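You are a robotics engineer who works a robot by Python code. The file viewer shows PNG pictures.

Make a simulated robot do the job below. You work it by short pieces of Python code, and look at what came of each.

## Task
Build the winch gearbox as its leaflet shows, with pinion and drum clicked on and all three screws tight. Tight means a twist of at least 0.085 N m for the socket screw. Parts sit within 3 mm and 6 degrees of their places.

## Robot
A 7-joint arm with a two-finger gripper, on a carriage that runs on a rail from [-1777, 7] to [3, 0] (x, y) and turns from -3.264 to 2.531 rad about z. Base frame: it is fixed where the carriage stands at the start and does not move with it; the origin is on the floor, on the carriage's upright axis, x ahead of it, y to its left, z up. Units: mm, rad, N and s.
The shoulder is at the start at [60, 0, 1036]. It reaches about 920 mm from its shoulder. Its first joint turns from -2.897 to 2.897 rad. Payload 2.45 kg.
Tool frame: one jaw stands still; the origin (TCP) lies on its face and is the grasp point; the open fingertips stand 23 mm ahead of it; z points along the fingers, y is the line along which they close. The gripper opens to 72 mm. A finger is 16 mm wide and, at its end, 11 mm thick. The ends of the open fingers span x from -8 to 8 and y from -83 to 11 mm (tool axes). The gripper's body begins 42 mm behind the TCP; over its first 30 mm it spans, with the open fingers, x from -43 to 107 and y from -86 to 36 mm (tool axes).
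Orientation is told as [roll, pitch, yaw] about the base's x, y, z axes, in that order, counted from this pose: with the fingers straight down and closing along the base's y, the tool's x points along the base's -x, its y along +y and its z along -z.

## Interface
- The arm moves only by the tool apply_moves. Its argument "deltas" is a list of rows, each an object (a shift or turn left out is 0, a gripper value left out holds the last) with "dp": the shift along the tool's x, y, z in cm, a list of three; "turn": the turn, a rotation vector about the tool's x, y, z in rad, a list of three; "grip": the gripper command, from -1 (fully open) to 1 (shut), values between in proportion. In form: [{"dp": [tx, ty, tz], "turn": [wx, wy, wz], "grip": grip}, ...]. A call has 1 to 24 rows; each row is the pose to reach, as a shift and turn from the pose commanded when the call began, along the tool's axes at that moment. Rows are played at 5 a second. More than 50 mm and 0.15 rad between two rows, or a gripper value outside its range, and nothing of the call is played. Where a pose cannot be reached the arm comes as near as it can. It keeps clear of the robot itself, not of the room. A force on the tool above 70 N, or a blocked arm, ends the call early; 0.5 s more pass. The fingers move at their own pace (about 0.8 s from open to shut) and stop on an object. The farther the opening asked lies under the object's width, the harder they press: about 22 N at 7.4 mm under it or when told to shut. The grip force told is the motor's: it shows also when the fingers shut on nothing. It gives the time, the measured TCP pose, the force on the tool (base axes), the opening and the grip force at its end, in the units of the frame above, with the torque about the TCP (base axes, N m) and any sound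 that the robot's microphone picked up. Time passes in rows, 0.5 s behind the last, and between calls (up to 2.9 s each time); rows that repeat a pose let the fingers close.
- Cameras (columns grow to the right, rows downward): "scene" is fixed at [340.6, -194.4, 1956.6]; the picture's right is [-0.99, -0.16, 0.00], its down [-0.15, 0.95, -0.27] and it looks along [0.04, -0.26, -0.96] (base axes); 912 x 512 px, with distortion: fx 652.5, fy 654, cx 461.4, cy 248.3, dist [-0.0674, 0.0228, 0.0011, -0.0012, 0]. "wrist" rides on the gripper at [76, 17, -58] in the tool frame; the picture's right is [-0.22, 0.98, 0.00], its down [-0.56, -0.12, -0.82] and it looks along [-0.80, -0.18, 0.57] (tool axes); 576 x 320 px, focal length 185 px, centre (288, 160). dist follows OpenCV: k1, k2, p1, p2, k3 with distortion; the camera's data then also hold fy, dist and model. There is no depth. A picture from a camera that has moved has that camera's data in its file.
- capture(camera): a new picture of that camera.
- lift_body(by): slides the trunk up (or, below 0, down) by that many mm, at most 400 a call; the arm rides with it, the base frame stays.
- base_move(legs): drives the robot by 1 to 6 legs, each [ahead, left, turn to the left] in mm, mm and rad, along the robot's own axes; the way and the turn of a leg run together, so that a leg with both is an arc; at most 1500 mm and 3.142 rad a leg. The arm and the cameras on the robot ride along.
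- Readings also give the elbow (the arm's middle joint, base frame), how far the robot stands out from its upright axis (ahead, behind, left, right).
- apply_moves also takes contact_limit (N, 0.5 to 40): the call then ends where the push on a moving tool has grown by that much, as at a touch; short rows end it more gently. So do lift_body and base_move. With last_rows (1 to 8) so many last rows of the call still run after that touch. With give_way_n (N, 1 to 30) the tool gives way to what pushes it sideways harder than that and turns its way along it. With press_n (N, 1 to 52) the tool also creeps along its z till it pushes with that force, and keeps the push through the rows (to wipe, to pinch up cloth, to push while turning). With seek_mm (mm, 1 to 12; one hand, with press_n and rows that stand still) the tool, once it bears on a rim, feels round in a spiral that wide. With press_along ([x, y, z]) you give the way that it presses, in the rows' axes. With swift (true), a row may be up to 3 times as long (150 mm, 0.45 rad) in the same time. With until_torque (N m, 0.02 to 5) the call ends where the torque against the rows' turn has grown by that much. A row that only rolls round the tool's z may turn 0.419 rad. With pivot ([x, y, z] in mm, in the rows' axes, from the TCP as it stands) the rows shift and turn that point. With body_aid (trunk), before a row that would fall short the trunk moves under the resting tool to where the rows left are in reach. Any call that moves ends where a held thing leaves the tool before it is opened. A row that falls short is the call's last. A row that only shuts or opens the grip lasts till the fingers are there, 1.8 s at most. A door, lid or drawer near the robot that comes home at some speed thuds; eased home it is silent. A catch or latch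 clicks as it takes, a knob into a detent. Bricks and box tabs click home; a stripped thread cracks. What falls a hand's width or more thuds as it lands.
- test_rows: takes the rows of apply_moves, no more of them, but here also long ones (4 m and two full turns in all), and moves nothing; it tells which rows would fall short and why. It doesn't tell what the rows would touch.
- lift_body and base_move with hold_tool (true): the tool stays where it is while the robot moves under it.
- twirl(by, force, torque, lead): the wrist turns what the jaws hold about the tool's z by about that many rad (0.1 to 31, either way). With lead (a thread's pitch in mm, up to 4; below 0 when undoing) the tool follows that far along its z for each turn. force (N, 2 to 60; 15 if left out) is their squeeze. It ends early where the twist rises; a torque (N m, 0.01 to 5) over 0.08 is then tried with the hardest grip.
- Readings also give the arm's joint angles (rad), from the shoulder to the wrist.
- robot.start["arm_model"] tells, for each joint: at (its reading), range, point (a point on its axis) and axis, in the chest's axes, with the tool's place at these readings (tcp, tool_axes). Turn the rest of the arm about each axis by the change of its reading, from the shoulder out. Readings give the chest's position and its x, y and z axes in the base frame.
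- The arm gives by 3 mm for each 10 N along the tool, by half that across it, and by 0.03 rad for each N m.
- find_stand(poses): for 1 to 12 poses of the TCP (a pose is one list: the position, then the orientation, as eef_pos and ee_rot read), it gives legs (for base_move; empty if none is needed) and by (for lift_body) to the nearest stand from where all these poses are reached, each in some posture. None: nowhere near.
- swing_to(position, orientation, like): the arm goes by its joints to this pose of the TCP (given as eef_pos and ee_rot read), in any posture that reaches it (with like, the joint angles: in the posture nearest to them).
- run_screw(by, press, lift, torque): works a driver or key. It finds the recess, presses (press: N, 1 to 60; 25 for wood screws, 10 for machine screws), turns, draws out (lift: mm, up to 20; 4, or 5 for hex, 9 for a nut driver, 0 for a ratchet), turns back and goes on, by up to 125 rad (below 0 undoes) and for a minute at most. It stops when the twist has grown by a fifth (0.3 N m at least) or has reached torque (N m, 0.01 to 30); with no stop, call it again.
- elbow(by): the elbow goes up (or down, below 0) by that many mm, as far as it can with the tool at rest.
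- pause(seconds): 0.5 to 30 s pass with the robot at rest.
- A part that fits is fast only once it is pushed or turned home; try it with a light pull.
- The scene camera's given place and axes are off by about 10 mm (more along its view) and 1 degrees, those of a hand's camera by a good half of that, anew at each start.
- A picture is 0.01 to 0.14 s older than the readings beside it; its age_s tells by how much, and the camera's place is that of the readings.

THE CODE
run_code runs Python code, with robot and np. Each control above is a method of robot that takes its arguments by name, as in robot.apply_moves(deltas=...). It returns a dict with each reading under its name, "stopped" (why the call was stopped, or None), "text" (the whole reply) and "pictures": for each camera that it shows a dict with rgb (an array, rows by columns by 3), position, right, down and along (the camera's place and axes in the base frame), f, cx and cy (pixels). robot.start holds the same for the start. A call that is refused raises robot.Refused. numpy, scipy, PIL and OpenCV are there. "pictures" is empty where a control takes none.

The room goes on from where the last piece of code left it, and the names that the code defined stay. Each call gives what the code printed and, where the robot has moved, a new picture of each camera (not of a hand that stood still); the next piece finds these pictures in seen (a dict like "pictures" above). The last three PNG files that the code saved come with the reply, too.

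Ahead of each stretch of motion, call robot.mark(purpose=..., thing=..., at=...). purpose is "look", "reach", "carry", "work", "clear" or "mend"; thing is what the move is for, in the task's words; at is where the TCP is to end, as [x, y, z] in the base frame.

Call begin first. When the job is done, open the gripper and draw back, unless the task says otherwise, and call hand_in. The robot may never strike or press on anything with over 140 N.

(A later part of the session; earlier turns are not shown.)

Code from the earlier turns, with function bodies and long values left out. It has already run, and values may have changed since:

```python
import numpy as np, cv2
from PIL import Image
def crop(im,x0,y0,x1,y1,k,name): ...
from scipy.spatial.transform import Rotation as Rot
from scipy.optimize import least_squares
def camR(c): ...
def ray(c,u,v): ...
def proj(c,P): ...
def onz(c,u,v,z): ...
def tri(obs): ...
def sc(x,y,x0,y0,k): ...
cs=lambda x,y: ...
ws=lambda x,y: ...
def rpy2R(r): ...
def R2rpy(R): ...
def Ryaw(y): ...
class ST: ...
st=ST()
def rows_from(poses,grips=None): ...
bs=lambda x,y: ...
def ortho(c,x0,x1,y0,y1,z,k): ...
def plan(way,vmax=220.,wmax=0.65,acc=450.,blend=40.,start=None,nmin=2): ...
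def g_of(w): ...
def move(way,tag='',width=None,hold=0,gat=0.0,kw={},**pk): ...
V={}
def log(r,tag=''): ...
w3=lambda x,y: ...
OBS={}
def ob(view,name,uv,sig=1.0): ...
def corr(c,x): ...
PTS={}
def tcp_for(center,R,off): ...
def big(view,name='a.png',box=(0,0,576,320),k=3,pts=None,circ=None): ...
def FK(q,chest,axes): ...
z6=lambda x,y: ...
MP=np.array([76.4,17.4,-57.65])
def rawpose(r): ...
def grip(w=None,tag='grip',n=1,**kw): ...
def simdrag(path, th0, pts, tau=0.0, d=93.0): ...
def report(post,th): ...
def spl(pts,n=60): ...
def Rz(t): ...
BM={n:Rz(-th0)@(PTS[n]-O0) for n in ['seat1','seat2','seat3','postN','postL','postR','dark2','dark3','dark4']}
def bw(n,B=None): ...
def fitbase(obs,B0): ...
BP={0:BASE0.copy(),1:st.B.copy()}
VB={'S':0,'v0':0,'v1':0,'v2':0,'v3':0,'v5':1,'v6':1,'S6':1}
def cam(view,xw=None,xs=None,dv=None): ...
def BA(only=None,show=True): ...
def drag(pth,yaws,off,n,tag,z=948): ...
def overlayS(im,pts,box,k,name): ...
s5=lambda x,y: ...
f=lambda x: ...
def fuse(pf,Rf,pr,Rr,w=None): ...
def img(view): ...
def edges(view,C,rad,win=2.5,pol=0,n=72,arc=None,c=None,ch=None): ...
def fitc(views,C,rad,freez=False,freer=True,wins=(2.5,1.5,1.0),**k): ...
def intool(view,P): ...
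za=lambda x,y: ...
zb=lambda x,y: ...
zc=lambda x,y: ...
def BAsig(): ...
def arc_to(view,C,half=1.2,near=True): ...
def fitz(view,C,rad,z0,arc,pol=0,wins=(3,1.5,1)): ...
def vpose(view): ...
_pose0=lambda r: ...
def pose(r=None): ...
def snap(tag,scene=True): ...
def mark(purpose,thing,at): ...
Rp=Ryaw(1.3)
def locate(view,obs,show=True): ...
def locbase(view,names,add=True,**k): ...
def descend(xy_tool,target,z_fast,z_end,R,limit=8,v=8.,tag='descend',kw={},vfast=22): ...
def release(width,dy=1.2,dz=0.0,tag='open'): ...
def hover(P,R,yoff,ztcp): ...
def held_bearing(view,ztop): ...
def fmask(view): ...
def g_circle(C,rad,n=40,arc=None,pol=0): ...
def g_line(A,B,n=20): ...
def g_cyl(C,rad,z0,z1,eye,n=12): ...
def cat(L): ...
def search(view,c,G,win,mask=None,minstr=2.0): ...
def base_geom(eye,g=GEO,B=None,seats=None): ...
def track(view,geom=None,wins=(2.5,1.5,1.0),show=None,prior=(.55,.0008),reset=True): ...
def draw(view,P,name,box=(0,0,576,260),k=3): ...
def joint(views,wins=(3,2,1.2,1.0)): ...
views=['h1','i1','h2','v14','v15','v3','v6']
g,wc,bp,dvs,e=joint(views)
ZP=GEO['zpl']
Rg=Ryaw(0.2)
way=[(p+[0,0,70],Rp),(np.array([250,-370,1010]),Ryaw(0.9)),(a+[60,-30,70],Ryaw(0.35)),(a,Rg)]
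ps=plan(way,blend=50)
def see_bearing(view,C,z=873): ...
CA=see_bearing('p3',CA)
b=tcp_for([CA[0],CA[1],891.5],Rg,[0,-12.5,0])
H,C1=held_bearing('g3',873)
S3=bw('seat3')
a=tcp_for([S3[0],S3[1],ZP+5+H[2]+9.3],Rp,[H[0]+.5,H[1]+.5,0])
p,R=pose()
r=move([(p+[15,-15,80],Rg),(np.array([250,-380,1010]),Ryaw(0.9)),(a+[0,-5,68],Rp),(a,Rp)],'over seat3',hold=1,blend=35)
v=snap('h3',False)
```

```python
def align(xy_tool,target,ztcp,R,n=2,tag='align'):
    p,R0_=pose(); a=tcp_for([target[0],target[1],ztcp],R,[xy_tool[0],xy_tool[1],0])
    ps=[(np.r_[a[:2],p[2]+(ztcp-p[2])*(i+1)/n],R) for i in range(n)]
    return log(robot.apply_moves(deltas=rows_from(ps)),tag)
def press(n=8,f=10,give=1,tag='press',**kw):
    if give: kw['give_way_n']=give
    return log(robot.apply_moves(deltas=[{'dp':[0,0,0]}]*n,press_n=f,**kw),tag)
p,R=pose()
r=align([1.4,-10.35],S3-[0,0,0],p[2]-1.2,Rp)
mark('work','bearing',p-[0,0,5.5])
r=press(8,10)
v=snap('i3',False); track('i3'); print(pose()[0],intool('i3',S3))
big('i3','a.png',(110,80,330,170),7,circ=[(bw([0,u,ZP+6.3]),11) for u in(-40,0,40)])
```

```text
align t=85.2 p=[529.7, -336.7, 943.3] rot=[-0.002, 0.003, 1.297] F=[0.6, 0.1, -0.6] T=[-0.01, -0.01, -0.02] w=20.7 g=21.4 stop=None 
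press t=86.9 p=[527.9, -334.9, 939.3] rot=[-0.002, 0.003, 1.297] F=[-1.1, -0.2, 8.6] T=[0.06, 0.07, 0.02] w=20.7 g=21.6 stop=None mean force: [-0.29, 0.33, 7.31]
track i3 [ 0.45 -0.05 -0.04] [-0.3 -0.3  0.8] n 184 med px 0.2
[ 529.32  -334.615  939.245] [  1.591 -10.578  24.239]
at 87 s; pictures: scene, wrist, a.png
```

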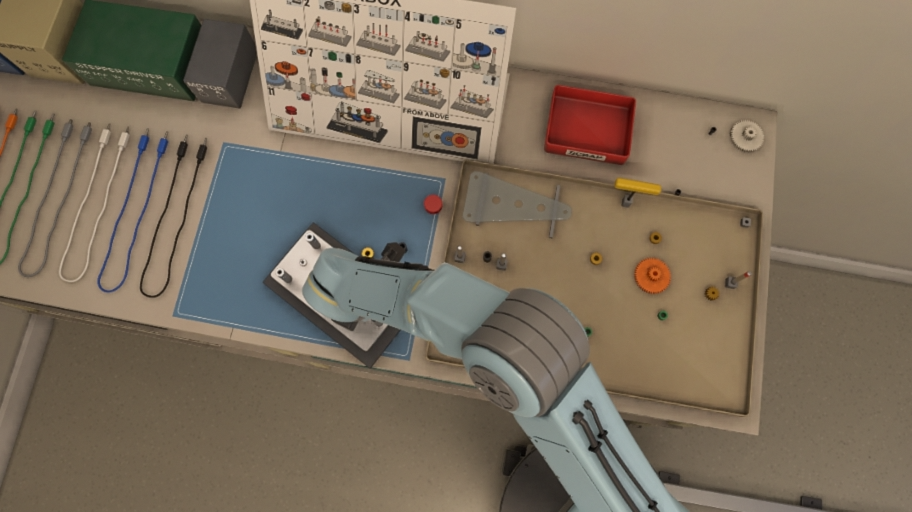

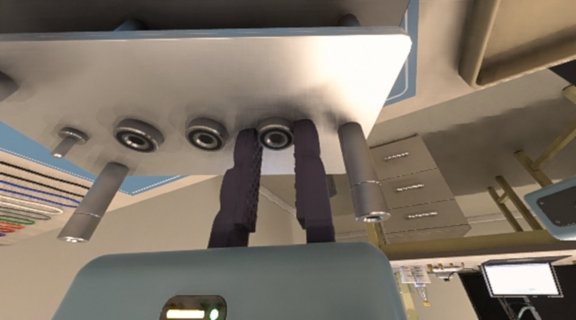

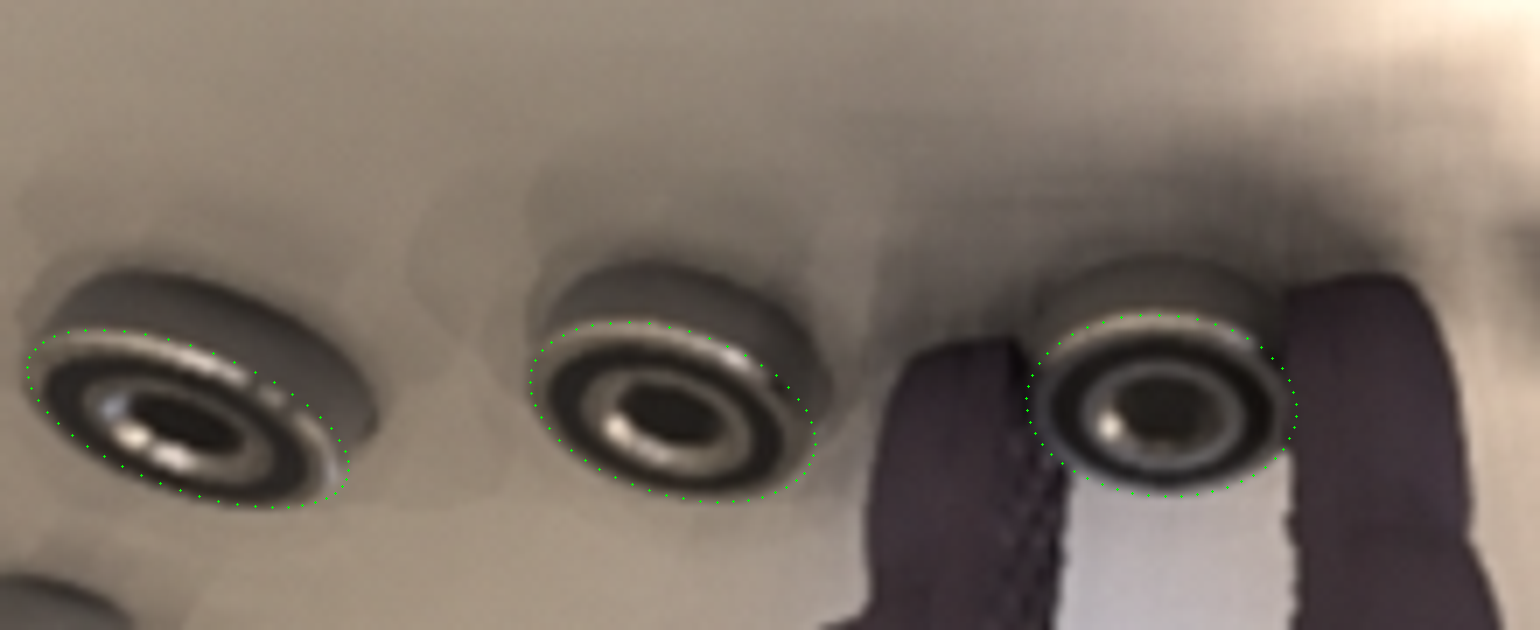

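```python
def montage(items,name,half=22,k=9,cols=4):
    tiles=[]
    for view,P in items:
        u,v_=proj(cam(view),P)[0]; M=np.array([[k,0,-(u-half)*k],[0,k,-(v_-half)*k]],float)
        t=cv2.warpAffine(img(view),M,(2*half*k,2*half*k),flags=cv2.INTER_CUBIC)
        t=(255*np.clip((t/255.)**0.75,0,1)).astype(np.uint8)
        cv2.putText(t,f'{view} {u-half:.1f},{v_-half:.1f}',(3,14),0,0.5,(255,255,0),1); tiles.append(t)
    while len(tiles)%cols: tiles.append(0*tiles[0])
    Image.fromarray(np.vstack([np.hstack(tiles[i:i+cols]) for i in range(0,len(tiles),cols)])).save(name)
VB['v13']=2
M=lambda vw: bw([0,-80,924],BP[VB[vw]])
montage([(vw,M(vw)) for vw in ['h1','i1','h2','i3','v13','v14','v6','v3']],'a.png')
montage([('p3',PTS['pinion']),('v0',PTS['pinion']),('S',PTS['pinion']),('g3',PTS['pinion'])],'b.png',half=25,k=8)
```

```text
at 87 s; pictures: a.png, b.png
```

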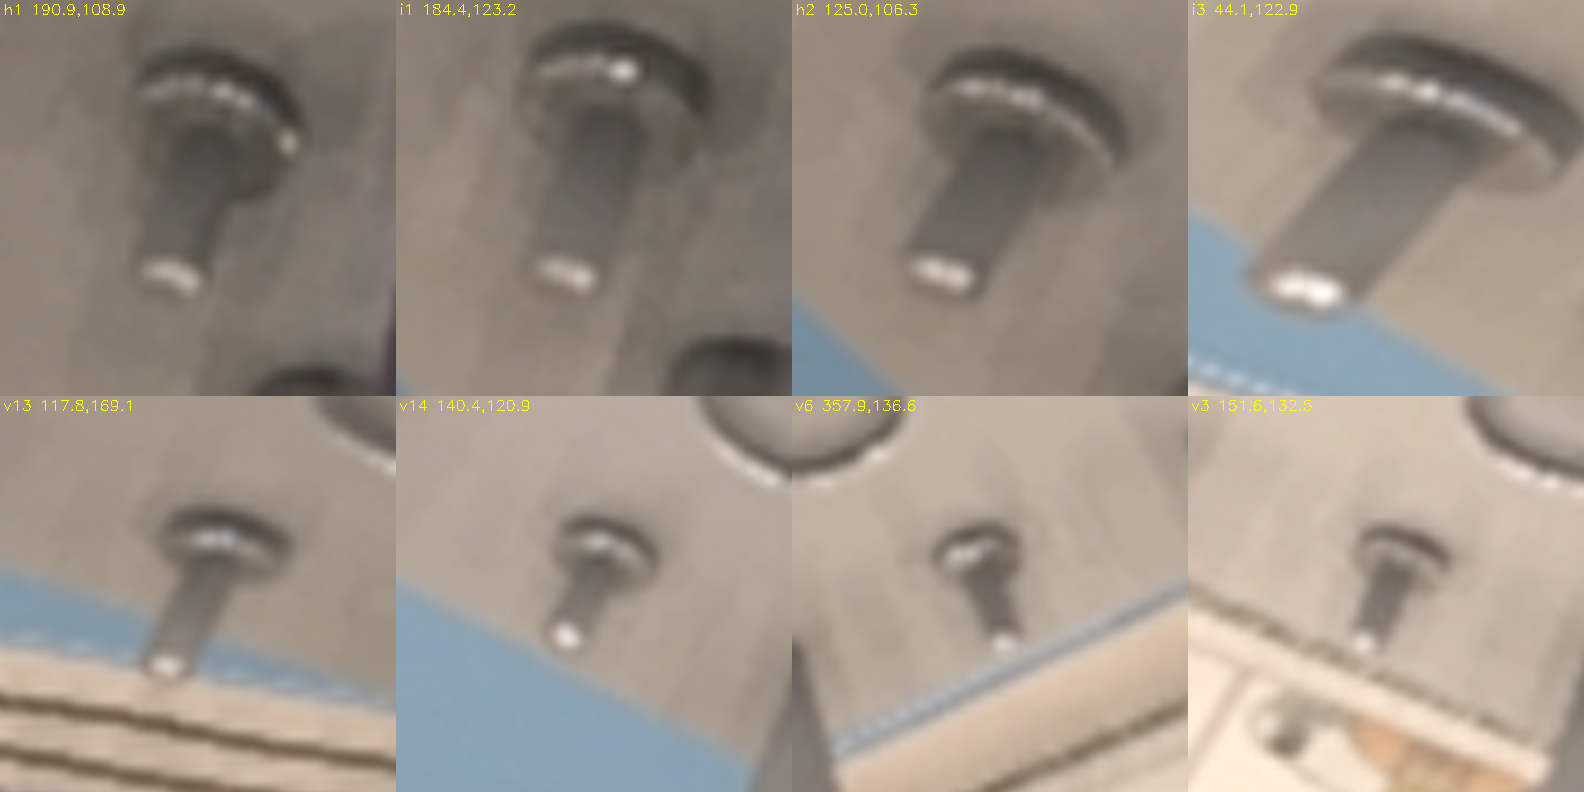

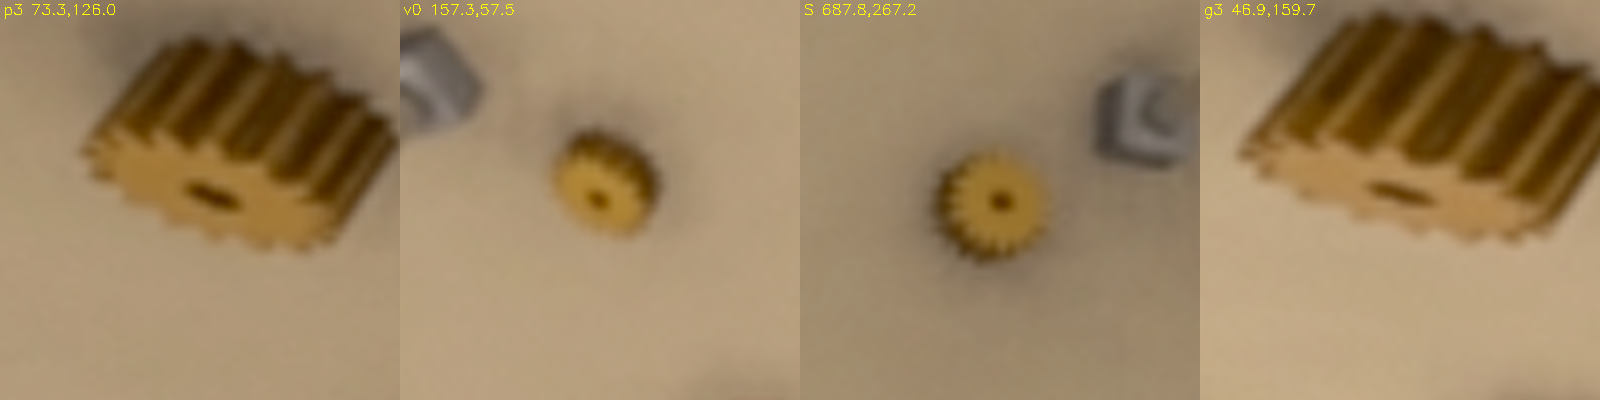

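```python
def fitgeom(views,gfun,x0,wins=(2.5,1.5,1.0),sig=None):
    x=np.array(x0,float); x00=x.copy(); sig=np.full(len(x),30.) if sig is None else np.array(sig,float)
    for win in wins:
        E=[]
        for v in views:
            c=cam(v); E.append((c,v)+search(v,c,gfun(x,c['position'],v),win,None if v[0]=='S' else fmask(v),1.2))
        n=sum(e[2].sum() for e in E)
        f=lambda x: np.concatenate([((proj(c,gfun(x,c['position'],v)[0][ok])-e[ok])*N[ok]).sum(1)*wt[ok]/0.35 for c,v,ok,e,N,wt in E]+[(x-x00)/sig])
        rho=lambda z: np.where(np.arange(len(z))<n,[np.log1p(z),1/(1+z),-1/(1+z)**2],[z,np.ones_like(z),0*z])
        so=least_squares(f,x,loss=rho); x=so.x
    return x,n,round(float(np.median(np.abs(so.fun[:n])))*0.35,2)
def arcof(eye,C,half,near=True):
    d=eye-np.array(C); a=np.arctan2(d[1],d[0])+(0 if near else np.pi); return (a-half,a+half)
for vw in ['h1','i1','v14','v6','v3']: V[vw]['dv']=dvs[views.index(vw)]
st.seats=[1,2]; track('v13'); st.seats=[]
def gm(x,eye,v):
    B=BP[VB[v]]; C=bw([x[0],x[1],x[2]],B); Cc=np.r_[C[:2],ZP]
    return cat([g_cyl(C,x[3],ZP+9,x[2]-1,eye,10),g_circle(C,x[3]-0.4,8,arcof(eye,C,1.1,False)),g_circle(Cc,x[4],12,arcof(eye,Cc,1.4))])
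print(fitgeom(['h1','i1','h2','i3','h3','i2','v13','v14','v6','v3'],gm,[0,-80,933,2.5,6]))
# pinion from p3,g3 and the scene
print(tri([(cam('p3'),73.3+212/8,126+197/8),(cam('g3'),46.9+(1402-1200)/8,159.7+194/8),(cam('S'),687.8+202/8,267.2+202/8),(cam('v0'),157.3+198/8,57.5+200/8)]))
print(PTS['redtip'])
```

```text
track v13 [-0.21 -0.38 -0.78] [0.2 0.5 0.5] n 255 med px 0.21
(array([  0.054, -80.391, 930.277,   2.443,   5.726]), np.int64(388), 0.11)
(array([ -41.476, -471.105,  877.061]), [array([-1.2,  0. ]), array([0. , 0.3]), array([-0.2, -0. ]), array([ 0.3, -0.2])])
[ -73.135 -495.707  945.284]
at 87 s; pictures: none, as the robot has not moved
```

```python
BM['motor']=np.array([0.05,-80.4,930.5])
def Rtilt(yaw,al): return Ryaw(yaw)@Rot.from_rotvec([0,-al,0]).as_matrix()
p,R=pose(); mark('clear','bearing',p+[0,0,60])
r=release(26,dy=1.5,dz=3.5)
PP=np.array([-41.4,-471.0,877.0]); Rg=Rtilt(-2.5,0.21)
a=tcp_for(PP+[0,0,20],Rg,[0,-15,23]); mark('reach','pinion',tcp_for(PP-[0,0,9],Rg,[0,-12.5,23]))
p,R=pose()
way=[(p+[0,0,72],Rp),(np.array([300,-400,1030]),Ryaw(0.0)),(np.array([100,-440,1020]),Rtilt(-1.4,0.1)),(a+[10,8,70],Rg),(a,Rg)]
ps=plan(way,blend=50,wmax=0.72); print(len(ps),robot.test_rows(deltas=rows_from(ps[:24]))['text'])
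r=move(way,'over pinion',hold=1,blend=50,wmax=0.72,width=32,gat=0.3); print(r['joint angles'])
v=snap('p4'); big('p4','a.png',circ=[(PP,11.2),(PTS['redtip'],3)]); big('p4','b.png',(200,50,350,170),8,circ=[(PP,11.2)])
```

```text
open t=87.7 p=[527.5, -333.5, 940.2] rot=[-0.002, 0.001, 1.297] F=[-1.3, -0.2, 3.0] T=[0.05, 0.05, -0.02] w=25.7 g=0.0 stop=None 
33 every row is in reach
over pinion t=93.0 p=[71.7, -449.8, 1012.9] rot=[-0.013, -0.12, -1.646] F=[-0.5, 1.0, 0.0] T=[0.0, 0.01, -0.01] w=32.0 g=0.1 stop=None 
over pinion t=95.5 p=[-29.0, -480.5, 919.4] rot=[0.002, -0.21, -2.5] F=[-0.4, -0.1, 0.6] T=[0.04, -0.02, 0.01] w=32.0 g=0.1 stop=None 
[0.789, 0.73, -0.41, 2.131, 0.522, 0.243, 0.213]
at 95 s; pictures: scene, wrist, a.png, b.png
```

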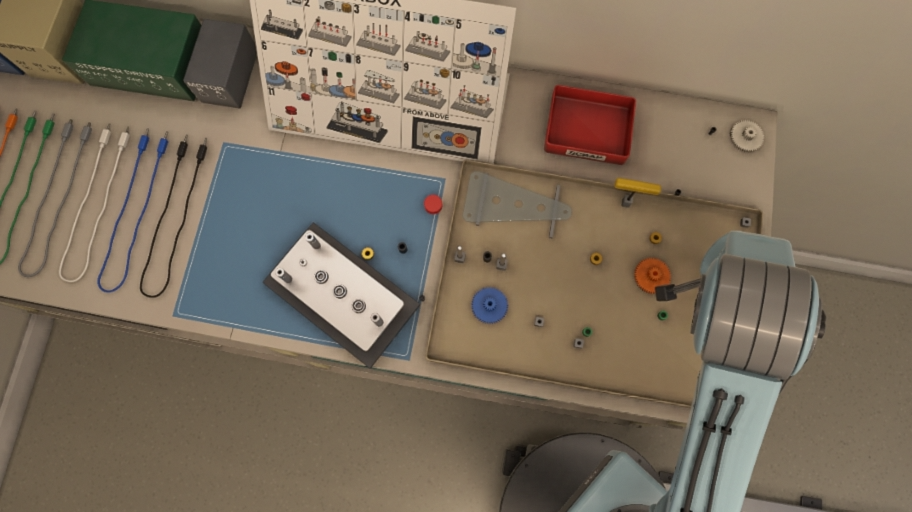

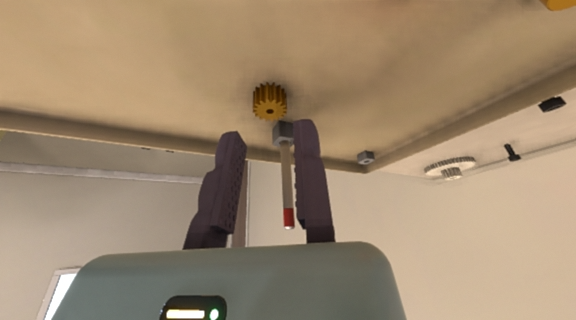

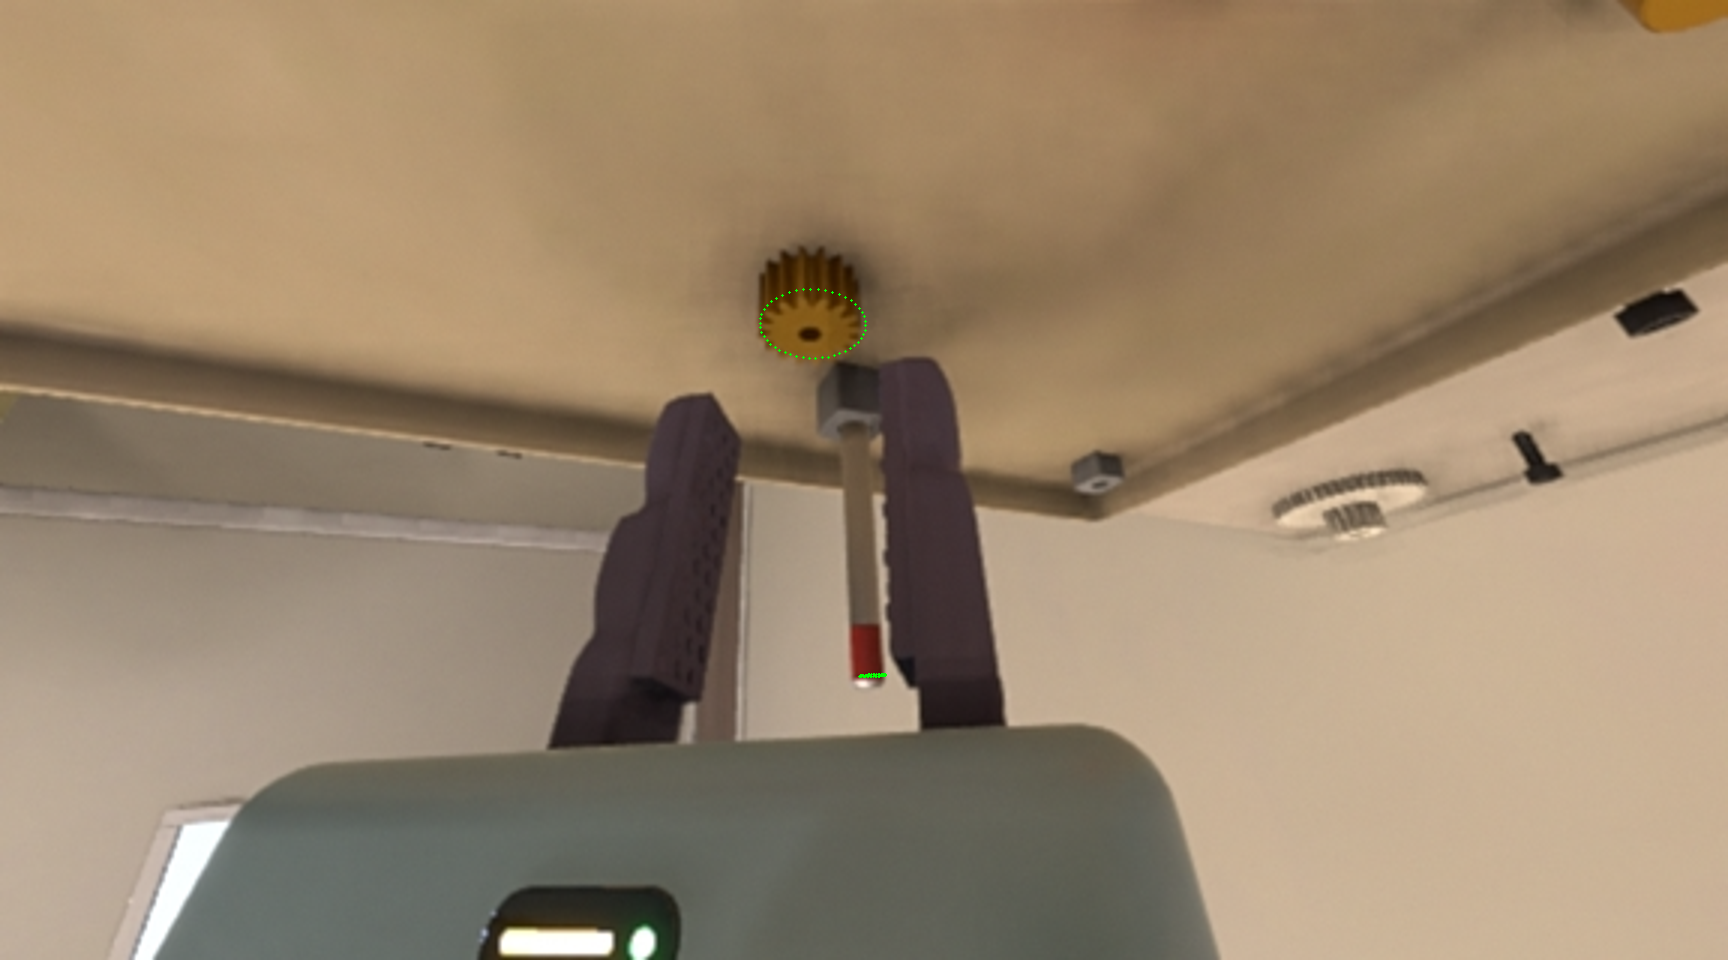

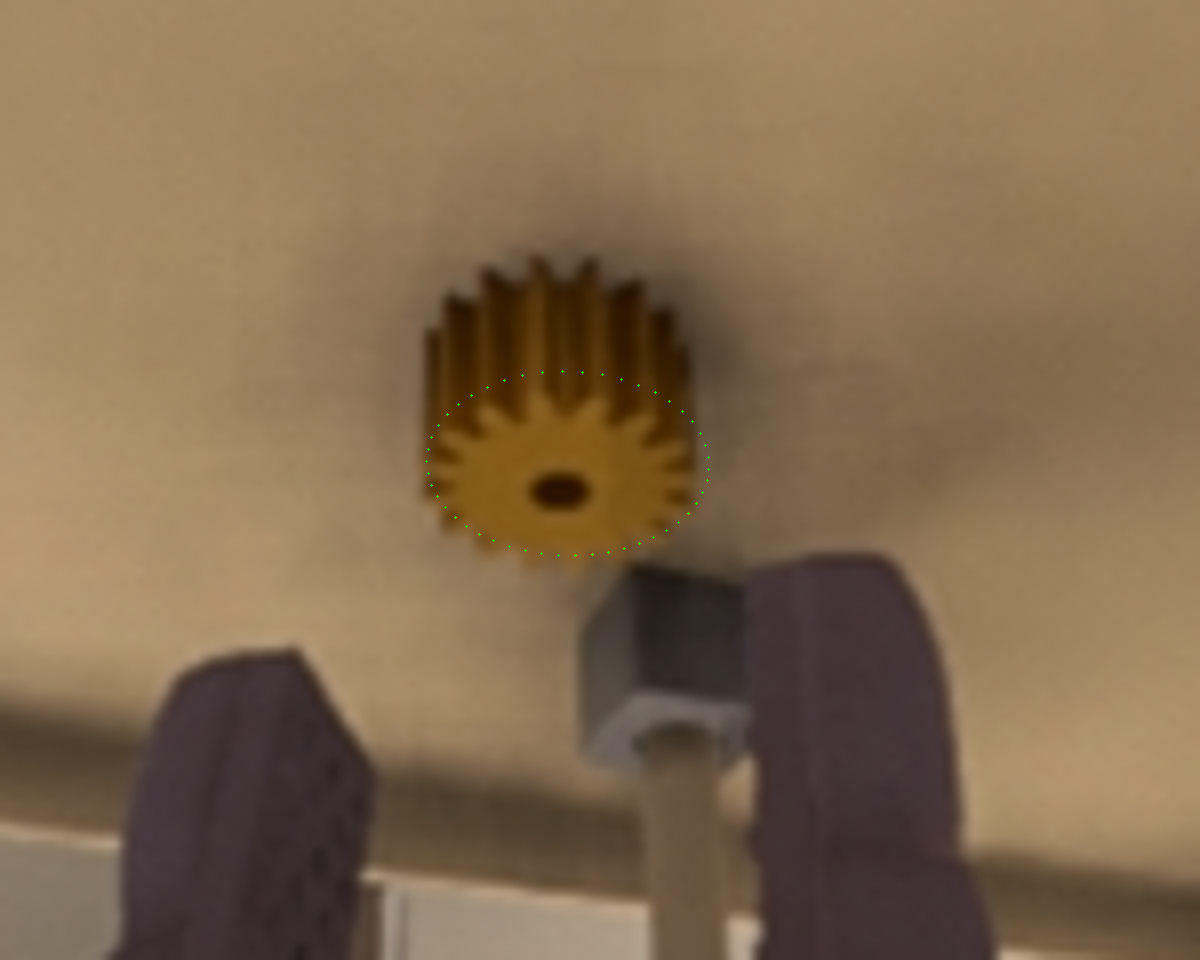

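```python
z8=lambda x,y: sc(x,y,200,50,8)
PP,e=tri([(cam('p3'),73.3+212/8,126+197/8),(cam('g3'),46.9+(1402-1200)/8,159.7+194/8),(cam('p4'),*z8(560,491))]); print(PP,e)
PP2,e=tri([(cam('S'),687.8+202/8,267.2+202/8),(cam('p4'),*z8(560,491))]); print(PP2,e)
RT,e=tri([(cam('S'),*OBS[('S','redtip')][0]),(cam('v0'),*OBS[('v0','redtip')][0]),(cam('p4'),*w3(869,685))]); print(RT,e)
print('holder top',tri([(cam('p3'),*w3(78,381)),(cam('p4'),*z8(680,742))]))
for z in (877,878,879):
    C=onz(cam('p4'),*z8(560,491),z); print(z,C,'radius',np.linalg.norm(onz(cam('p4'),*z8(421,494),z)-C),np.linalg.norm(onz(cam('p4'),*z8(697,497),z)-C),np.linalg.norm(onz(cam('p4'),*z8(538,392),z)-C))
    T=onz(cam('p4'),*z8(538,392),z); d=ray(cam('p4'),*z8(538,255)); o=cam('p4')['position']; t=((T-o)[:2]@d[:2])/(d[:2]@d[:2]); print('   bottom z',(o+t*d)[2])
print(V['p4']['p'],V['p4']['r']['eef_pos'],V['p4']['w']['position']-V['p4']['R']@MP)
```

```text
[ -42.236 -470.079  877.599] [array([-1.2, -0.1]), array([-0.1,  0.5]), array([-0.6, -1.2])]
[ -41.025 -470.242  879.465] [array([0. , 0.2]), array([0.3, 0.1])]
[ -73.494 -494.996  946.52 ] [array([0.4, 0.4]), array([-0.1,  0.6]), array([ 0.1, -1.1])]
holder top (array([ -74.383, -495.016,  879.953]), [array([-0.2,  0. ]), array([-0. , -0.1])])
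877 [ -43.96  -471.119  877.   ] radius 11.242170931245003 11.27497630575571 11.56998454178818
   bottom z 863.4013520278277
878 [ -42.769 -470.684  878.   ] radius 11.097693179139142 11.130076958319647 11.421293922447834
   bottom z 864.5761138334178
879 [ -41.578 -470.248  879.   ] radius 10.953215427033284 10.98517761088359 11.272603303107461
   bottom z 865.750875639008
[ -29.322 -479.265  918.997] [-29.0, -480.5, 919.4] [ -30.537 -477.781  919.308]
at 95 s; pictures: none, as the robot has not moved
```

```python
PP=onz(cam('p4'),*z8(560,491),877.8)
b=tcp_for([PP[0],PP[1],868.5],Rg,[0.8,-12.8,23])
r=move([(b,Rg)],'down',vmax=50)
r=grip()
v=snap('g4',False); big('g4','a.png',(220,80,330,180),10,circ=[(PP,11.2)])
Rq=Rtilt(-2.3,0.21); MO=bw('motor')
a=tcp_for(MO+[0,0,8+4.7],Rq,[0.8,-11,23]); mark('carry','pinion',a-[0,0,20])
p,R=pose()
way=[(p+[8,6,95],Rg),(np.array([300,-400,1020]),Rtilt(-2.4,0.21)),(a+[-5,0,58],Rq),(a,Rq)]
ps=plan(way,blend=30); print(len(ps),robot.test_rows(deltas=rows_from(ps[:24]))['text'])
```

```text
down t=96.6 p=[-29.5, -480.3, 890.2] rot=[0.002, -0.21, -2.5] F=[1.1, 0.1, 0.2] T=[-0.04, 0.0, 0.02] w=32.0 g=0.1 stop=None 
grip t=97.4 p=[-29.5, -480.1, 890.4] rot=[0.001, -0.21, -2.5] F=[0.8, 0.3, 0.7] T=[0.03, 0.03, 0.02] w=17.6 g=22.0 stop=None mean force: [-0.1, 0.19, 0.1]
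22 every row is in reach
at 97 s; pictures: scene, wrist, a.png
```

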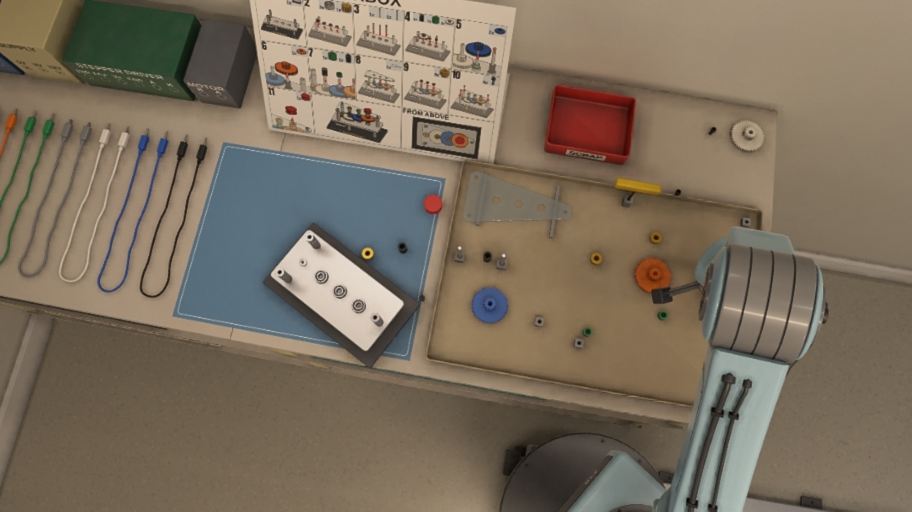

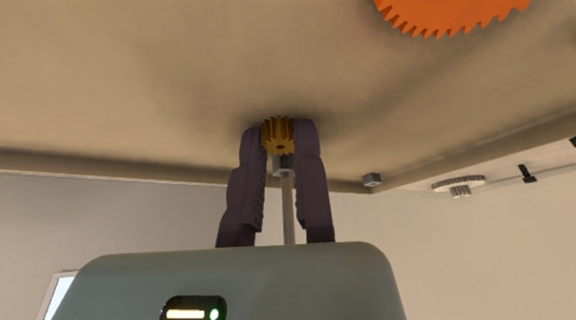

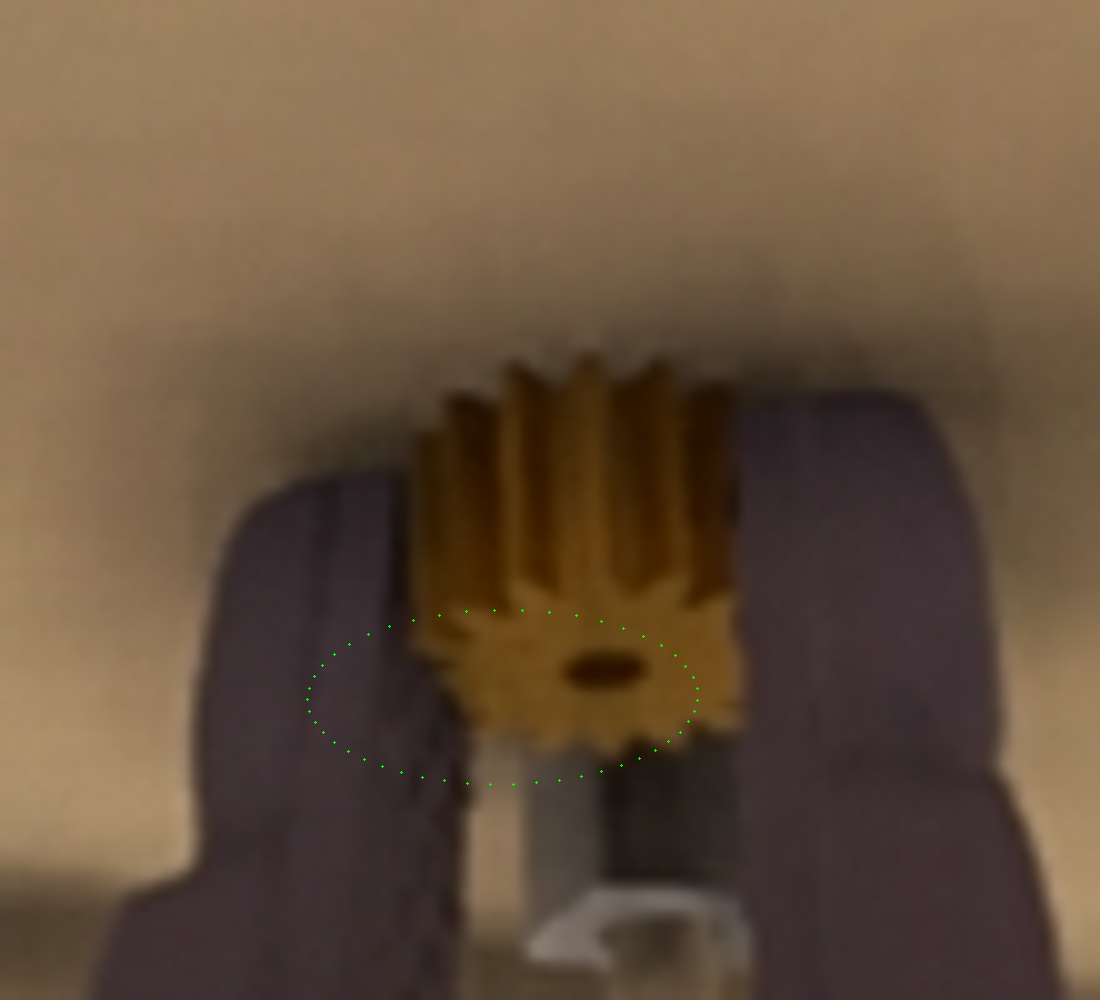

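```python
c=cam('g4'); C,rr,e,m=fitc('g4',onz(c,279.9,146.4,877.6),2.5,pol=1,wins=(1.5,1,1)); HT=intool('g4',C); print(C,rr,e,HT)
AX=vpose('g4')[1].T@[0,0,-1.]; HB=HT+13.6*AX; print('bottom centre in tool',HB,AX)
a=tcp_for(MO+[0,0,8],Rq,HB)
way=[(p+[8,6,95],Rg),(np.array([300,-400,1020]),Rtilt(-2.4,0.21)),(a+[-5,0,58],Rq),(a,Rq)]
r=move(way,'over motor',hold=1,blend=30); print(r['joint angles'])
v=snap('h4',False)
def brg_geom(eye,ks=(1,2,3)):
    L=[]
    for k in ks:
        C=bw([0,40.*(k-2),ZP+6.3]); L+=[g_circle(C,6.72,24,pol=-1),g_circle(C,8.95,24,pol=1)]
    return L
st.extra=lambda eye: brg_geom(eye)
track('h4',show='b.png'); print('motor top in tool',intool('h4',MO))
big('h4','a.png',(220,70,330,170),10,circ=[(MO,2.5),(np.r_[MO[:2],ZP],5.8),(np.r_[MO[:2],ZP+3],5.8)])
```

```text
[ -37.469 -474.792  877.6  ] 2.3697562999301165 0.010950705120482034 [-0.206 -8.305 13.016]
bottom centre in tool [ 2.642 -8.323 26.314] [ 0.209 -0.001  0.978]
over motor t=102.2 p=[655.1, -400.2, 965.4] rot=[-0.001, -0.206, -2.307] F=[-0.1, 0.0, -0.4] T=[0.0, 0.0, 0.0] w=17.6 g=21.8 stop=None 
[-0.272, 1.295, -0.717, 0.642, 0.007, 1.628, 1.141]
track h4 [-0.08  0.06  0.87] [ 0.  -0.   0.3] n 289 med px 0.21
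motor top in tool [  5.984 -10.2    35.292]
at 102 s; pictures: scene, wrist, b.png, a.png
```

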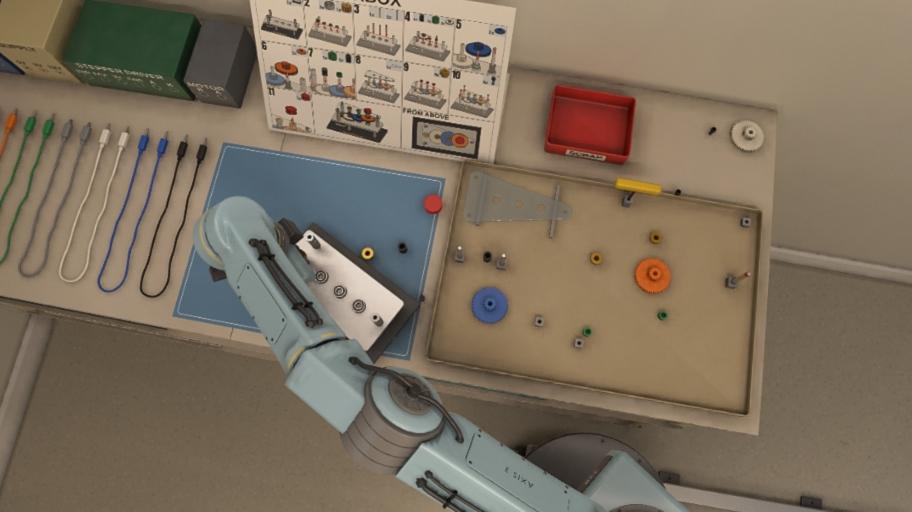

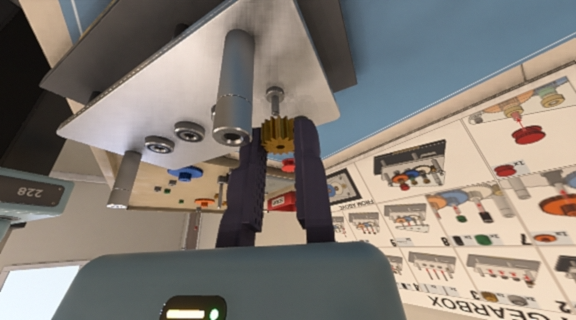

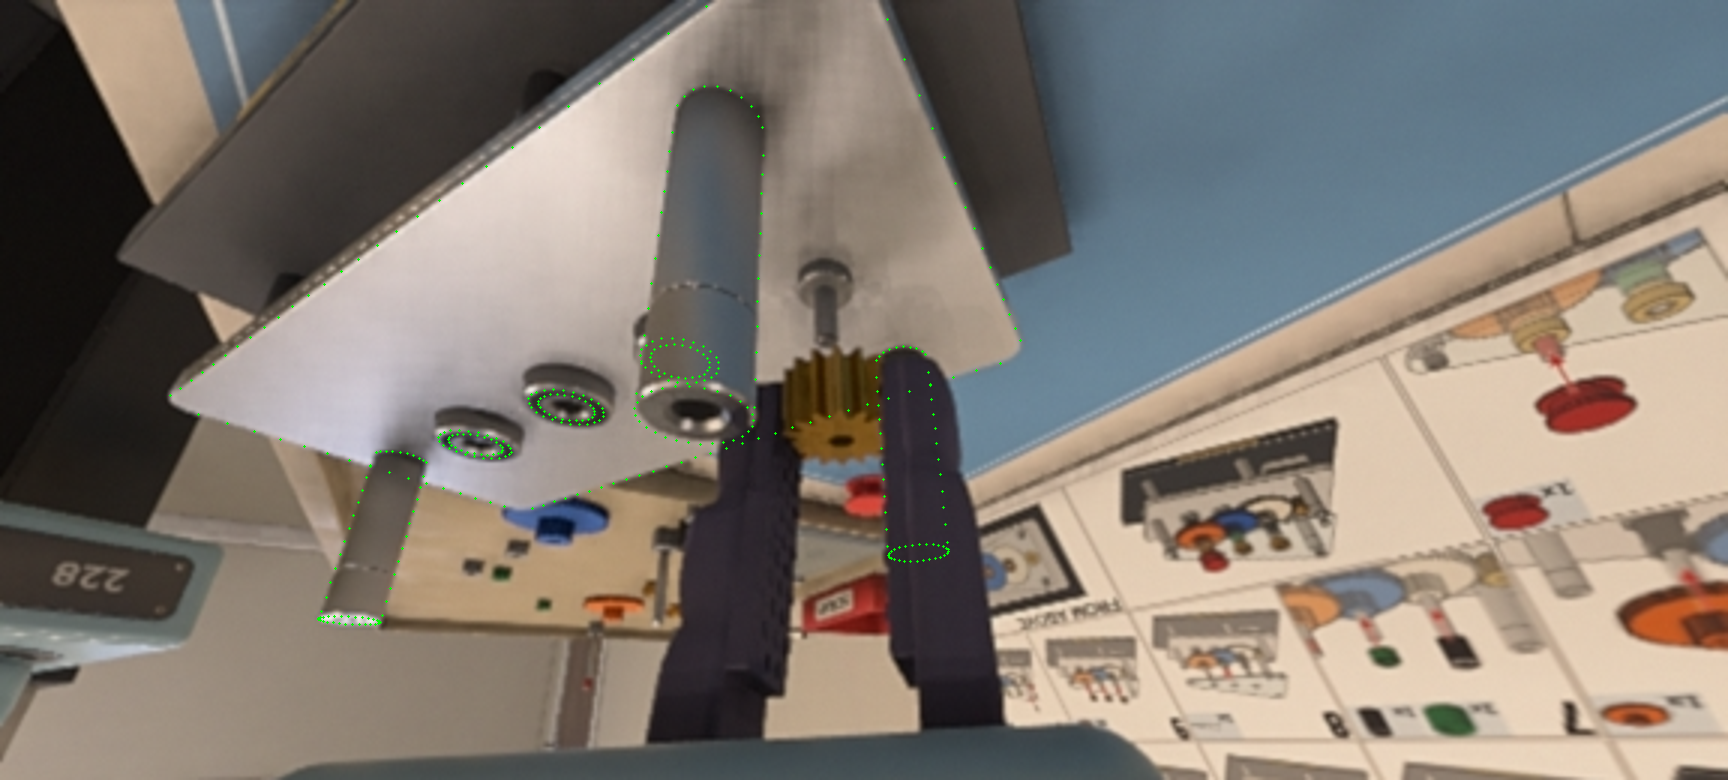

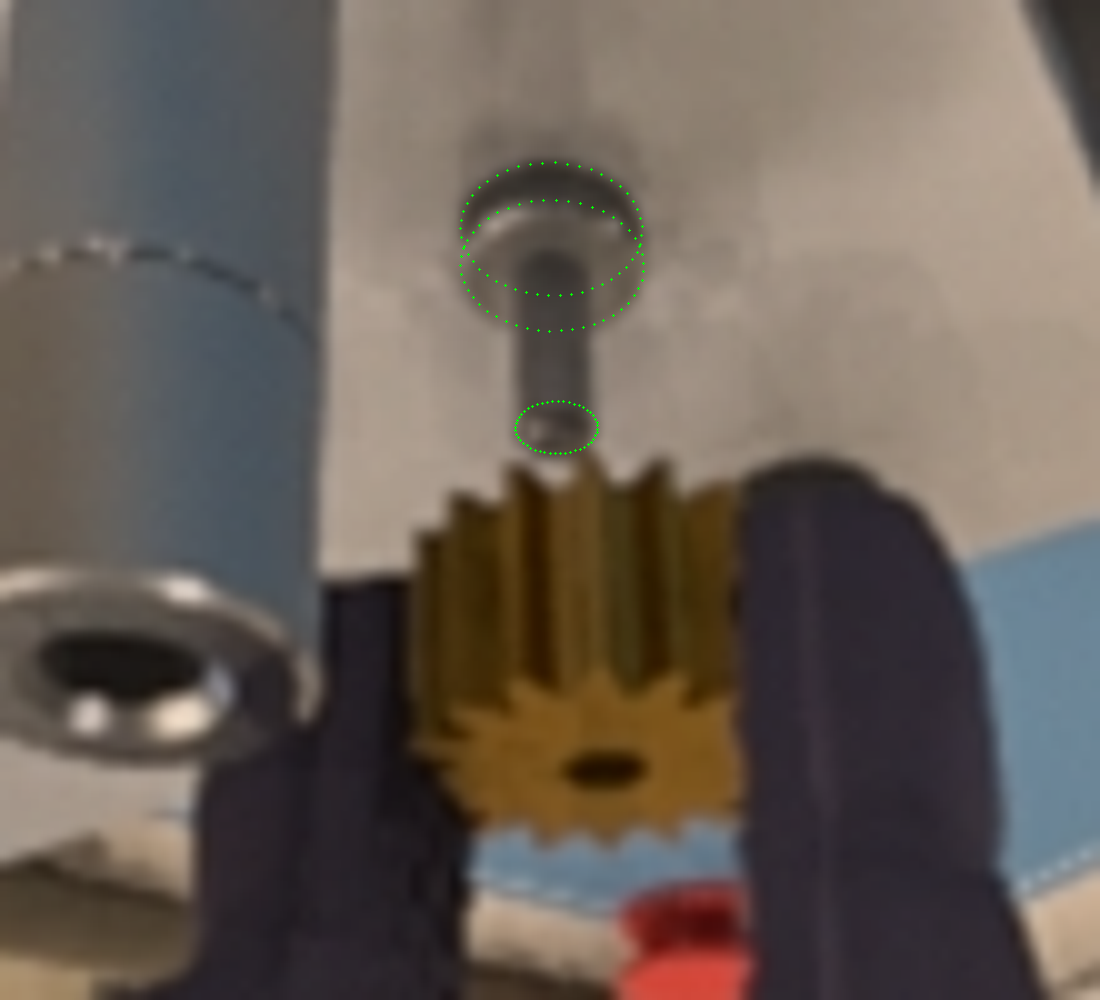

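```python
def goto_pt(H,target,R,n=3,tag='align'):
    """bring tool point H to world target; sideways first"""
    p,_=pose(); a=tcp_for(target,R,H)
    ps=[(np.r_[a[:2],p[2]+(a[2]-p[2])*(i+1)/n],R) for i in range(n)]
    return log(robot.apply_moves(deltas=rows_from(ps)),tag)
def off_pt(view,H,target):
    p,R=vpose(view); return (p+R@H-target)
r=goto_pt(HB,MO+[0,0,2.5],Rq)
v=snap('h4b',False); track('h4b'); print('offset',off_pt('h4b',HB,MO),'in tool',intool('h4b',MO)-HB)
big('h4b','a.png',(220,70,330,170),10,circ=[(MO,2.5),(np.r_[MO[:2],ZP],5.8)])
```

```text
align t=103.1 p=[653.8, -397.4, 959.6] rot=[0.0, -0.206, -2.299] F=[0.3, -1.0, 1.9] T=[0.02, 0.04, -0.02] w=17.6 g=21.7 stop=None 
track h4b [ 0.81  0.9  -0.31] [0.2 0.3 0.4] n 268 med px 0.24
offset [-0.303  1.329  2.231] in tool [-0.317  1.11   2.346]
at 103 s; pictures: scene, wrist, a.png
```

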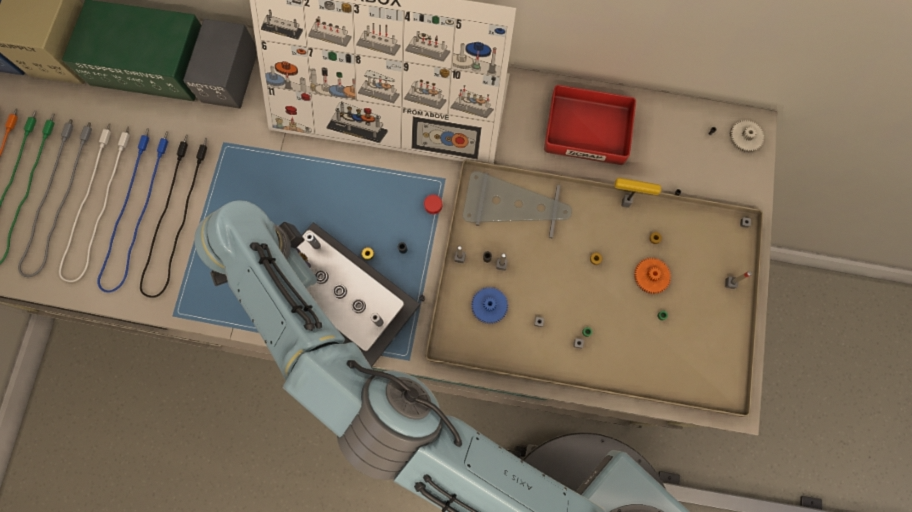

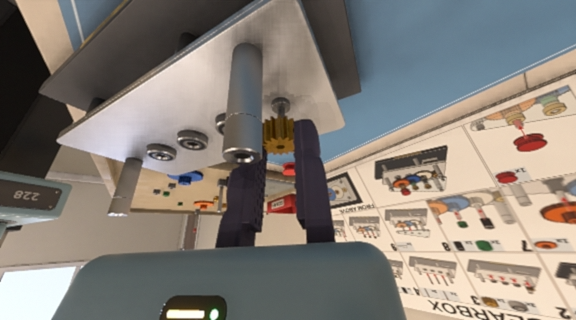

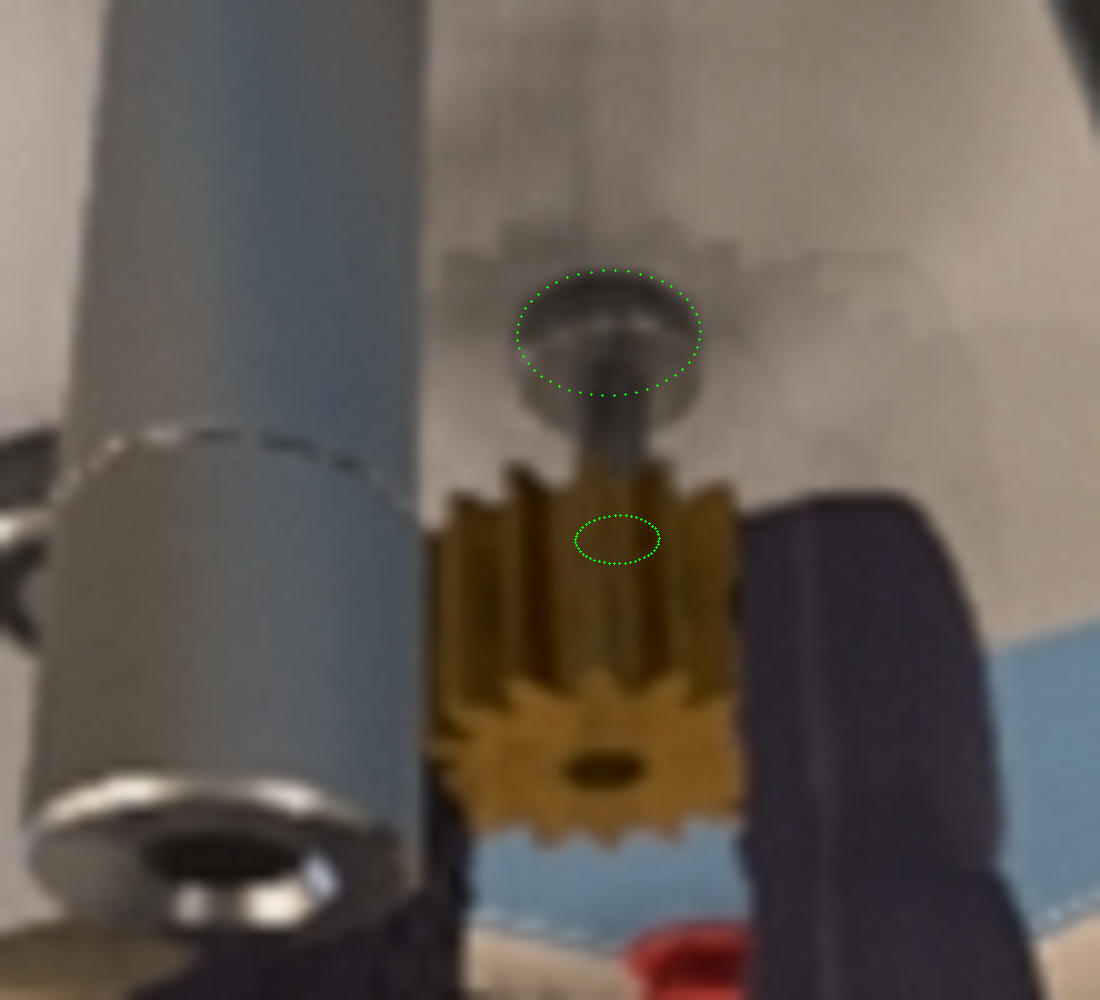

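```python
p,R=pose()
r=log(robot.apply_moves(deltas=rows_from([(p+[0.2,-0.9,-0.8],Rq)])),'shift')
mark('work','pinion',p-[0,0,15])
dn=[float(q) for q in Rq.T@[0,0,-1.]]
r=log(robot.apply_moves(deltas=[{'dp':[0,0,0]}]*4,press_n=25,press_along=dn,seek_mm=2),'press'); print(r['text'])
v=snap('i4',False); track('i4'); print('offset',off_pt('i4',HB,MO),'in tool',intool('i4',MO)-HB)
big('i4','a.png',(220,70,330,170),10,circ=[(MO,2.5),(np.r_[MO[:2],ZP],5.8)])
```

```text
shift t=103.4 p=[653.9, -397.2, 959.5] rot=[0.004, -0.219, -2.297] F=[1.3, 0.0, 2.0] T=[0.02, 0.0, -0.02] w=17.6 g=21.7 stop=None 
press t=106.7 p=[656.0, -398.0, 945.2] rot=[-0.015, -0.226, -2.296] F=[-2.0, 2.2, 1.7] T=[0.1, 0.05, 0.01] w=17.6 g=22.2 stop=stopped in row 4: it sank and bears again, or is held from two sides; the commanded pose is now the measured one mean force: [2.07, 0.41, 9.22] | the tool went since the first touch: [1.3, -0.4, -14.1] | heard: snap | stopped in row 4: it sank and bears again, or is held from two sides; the commanded pose is now the measured one
time: 106.7
eef_pos: [656.0, -398.0, 945.2]
ee_rot: [-0.015, -0.226, -2.296]
contact_force: [-2.0, 2.2, 1.7]
mean force: [2.07, 0.41, 9.22]
torque: [0.1, 0.05, 0.01]
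width: 17.6
grip_force: 22.2
joint angles: [-0.271, 1.335, -0.714, 0.614, -0.002, 1.63, 1.152]
elbow: [424.6, -179.9, 1169.9]
joints allow a turn about the tool's z of: [2.094, -4.363]
the tool went since the first touch: [1.3, -0.4, -14.1]
trunk travel left (down, up): [-585.0, 5.0]
robot x, y, heading: [-0.7, 2.3, -0.584]
stands out: [839.0, 1733.0, 223.0, 1183.0]
chest position: [-0.5, 0.0, 1101.0]
chest axes: [[0.837, -0.5472, 0.0004], [0.5472, 0.837, 0.0], [-0.0003, 0.0002, 1.0]]
heard: snap
stopped in row 4: it sank and bears again, or is held from two sides; the commanded pose is now the measured one
track i4 [-0.22  0.26 -0.26] [-0.1 -0.2  0.1] n 257 med px 0.29
offset [  0.783   0.595 -12.488] in tool [ -3.716  -0.387 -11.956]
at 107 s; pictures: scene, wrist, a.png
```

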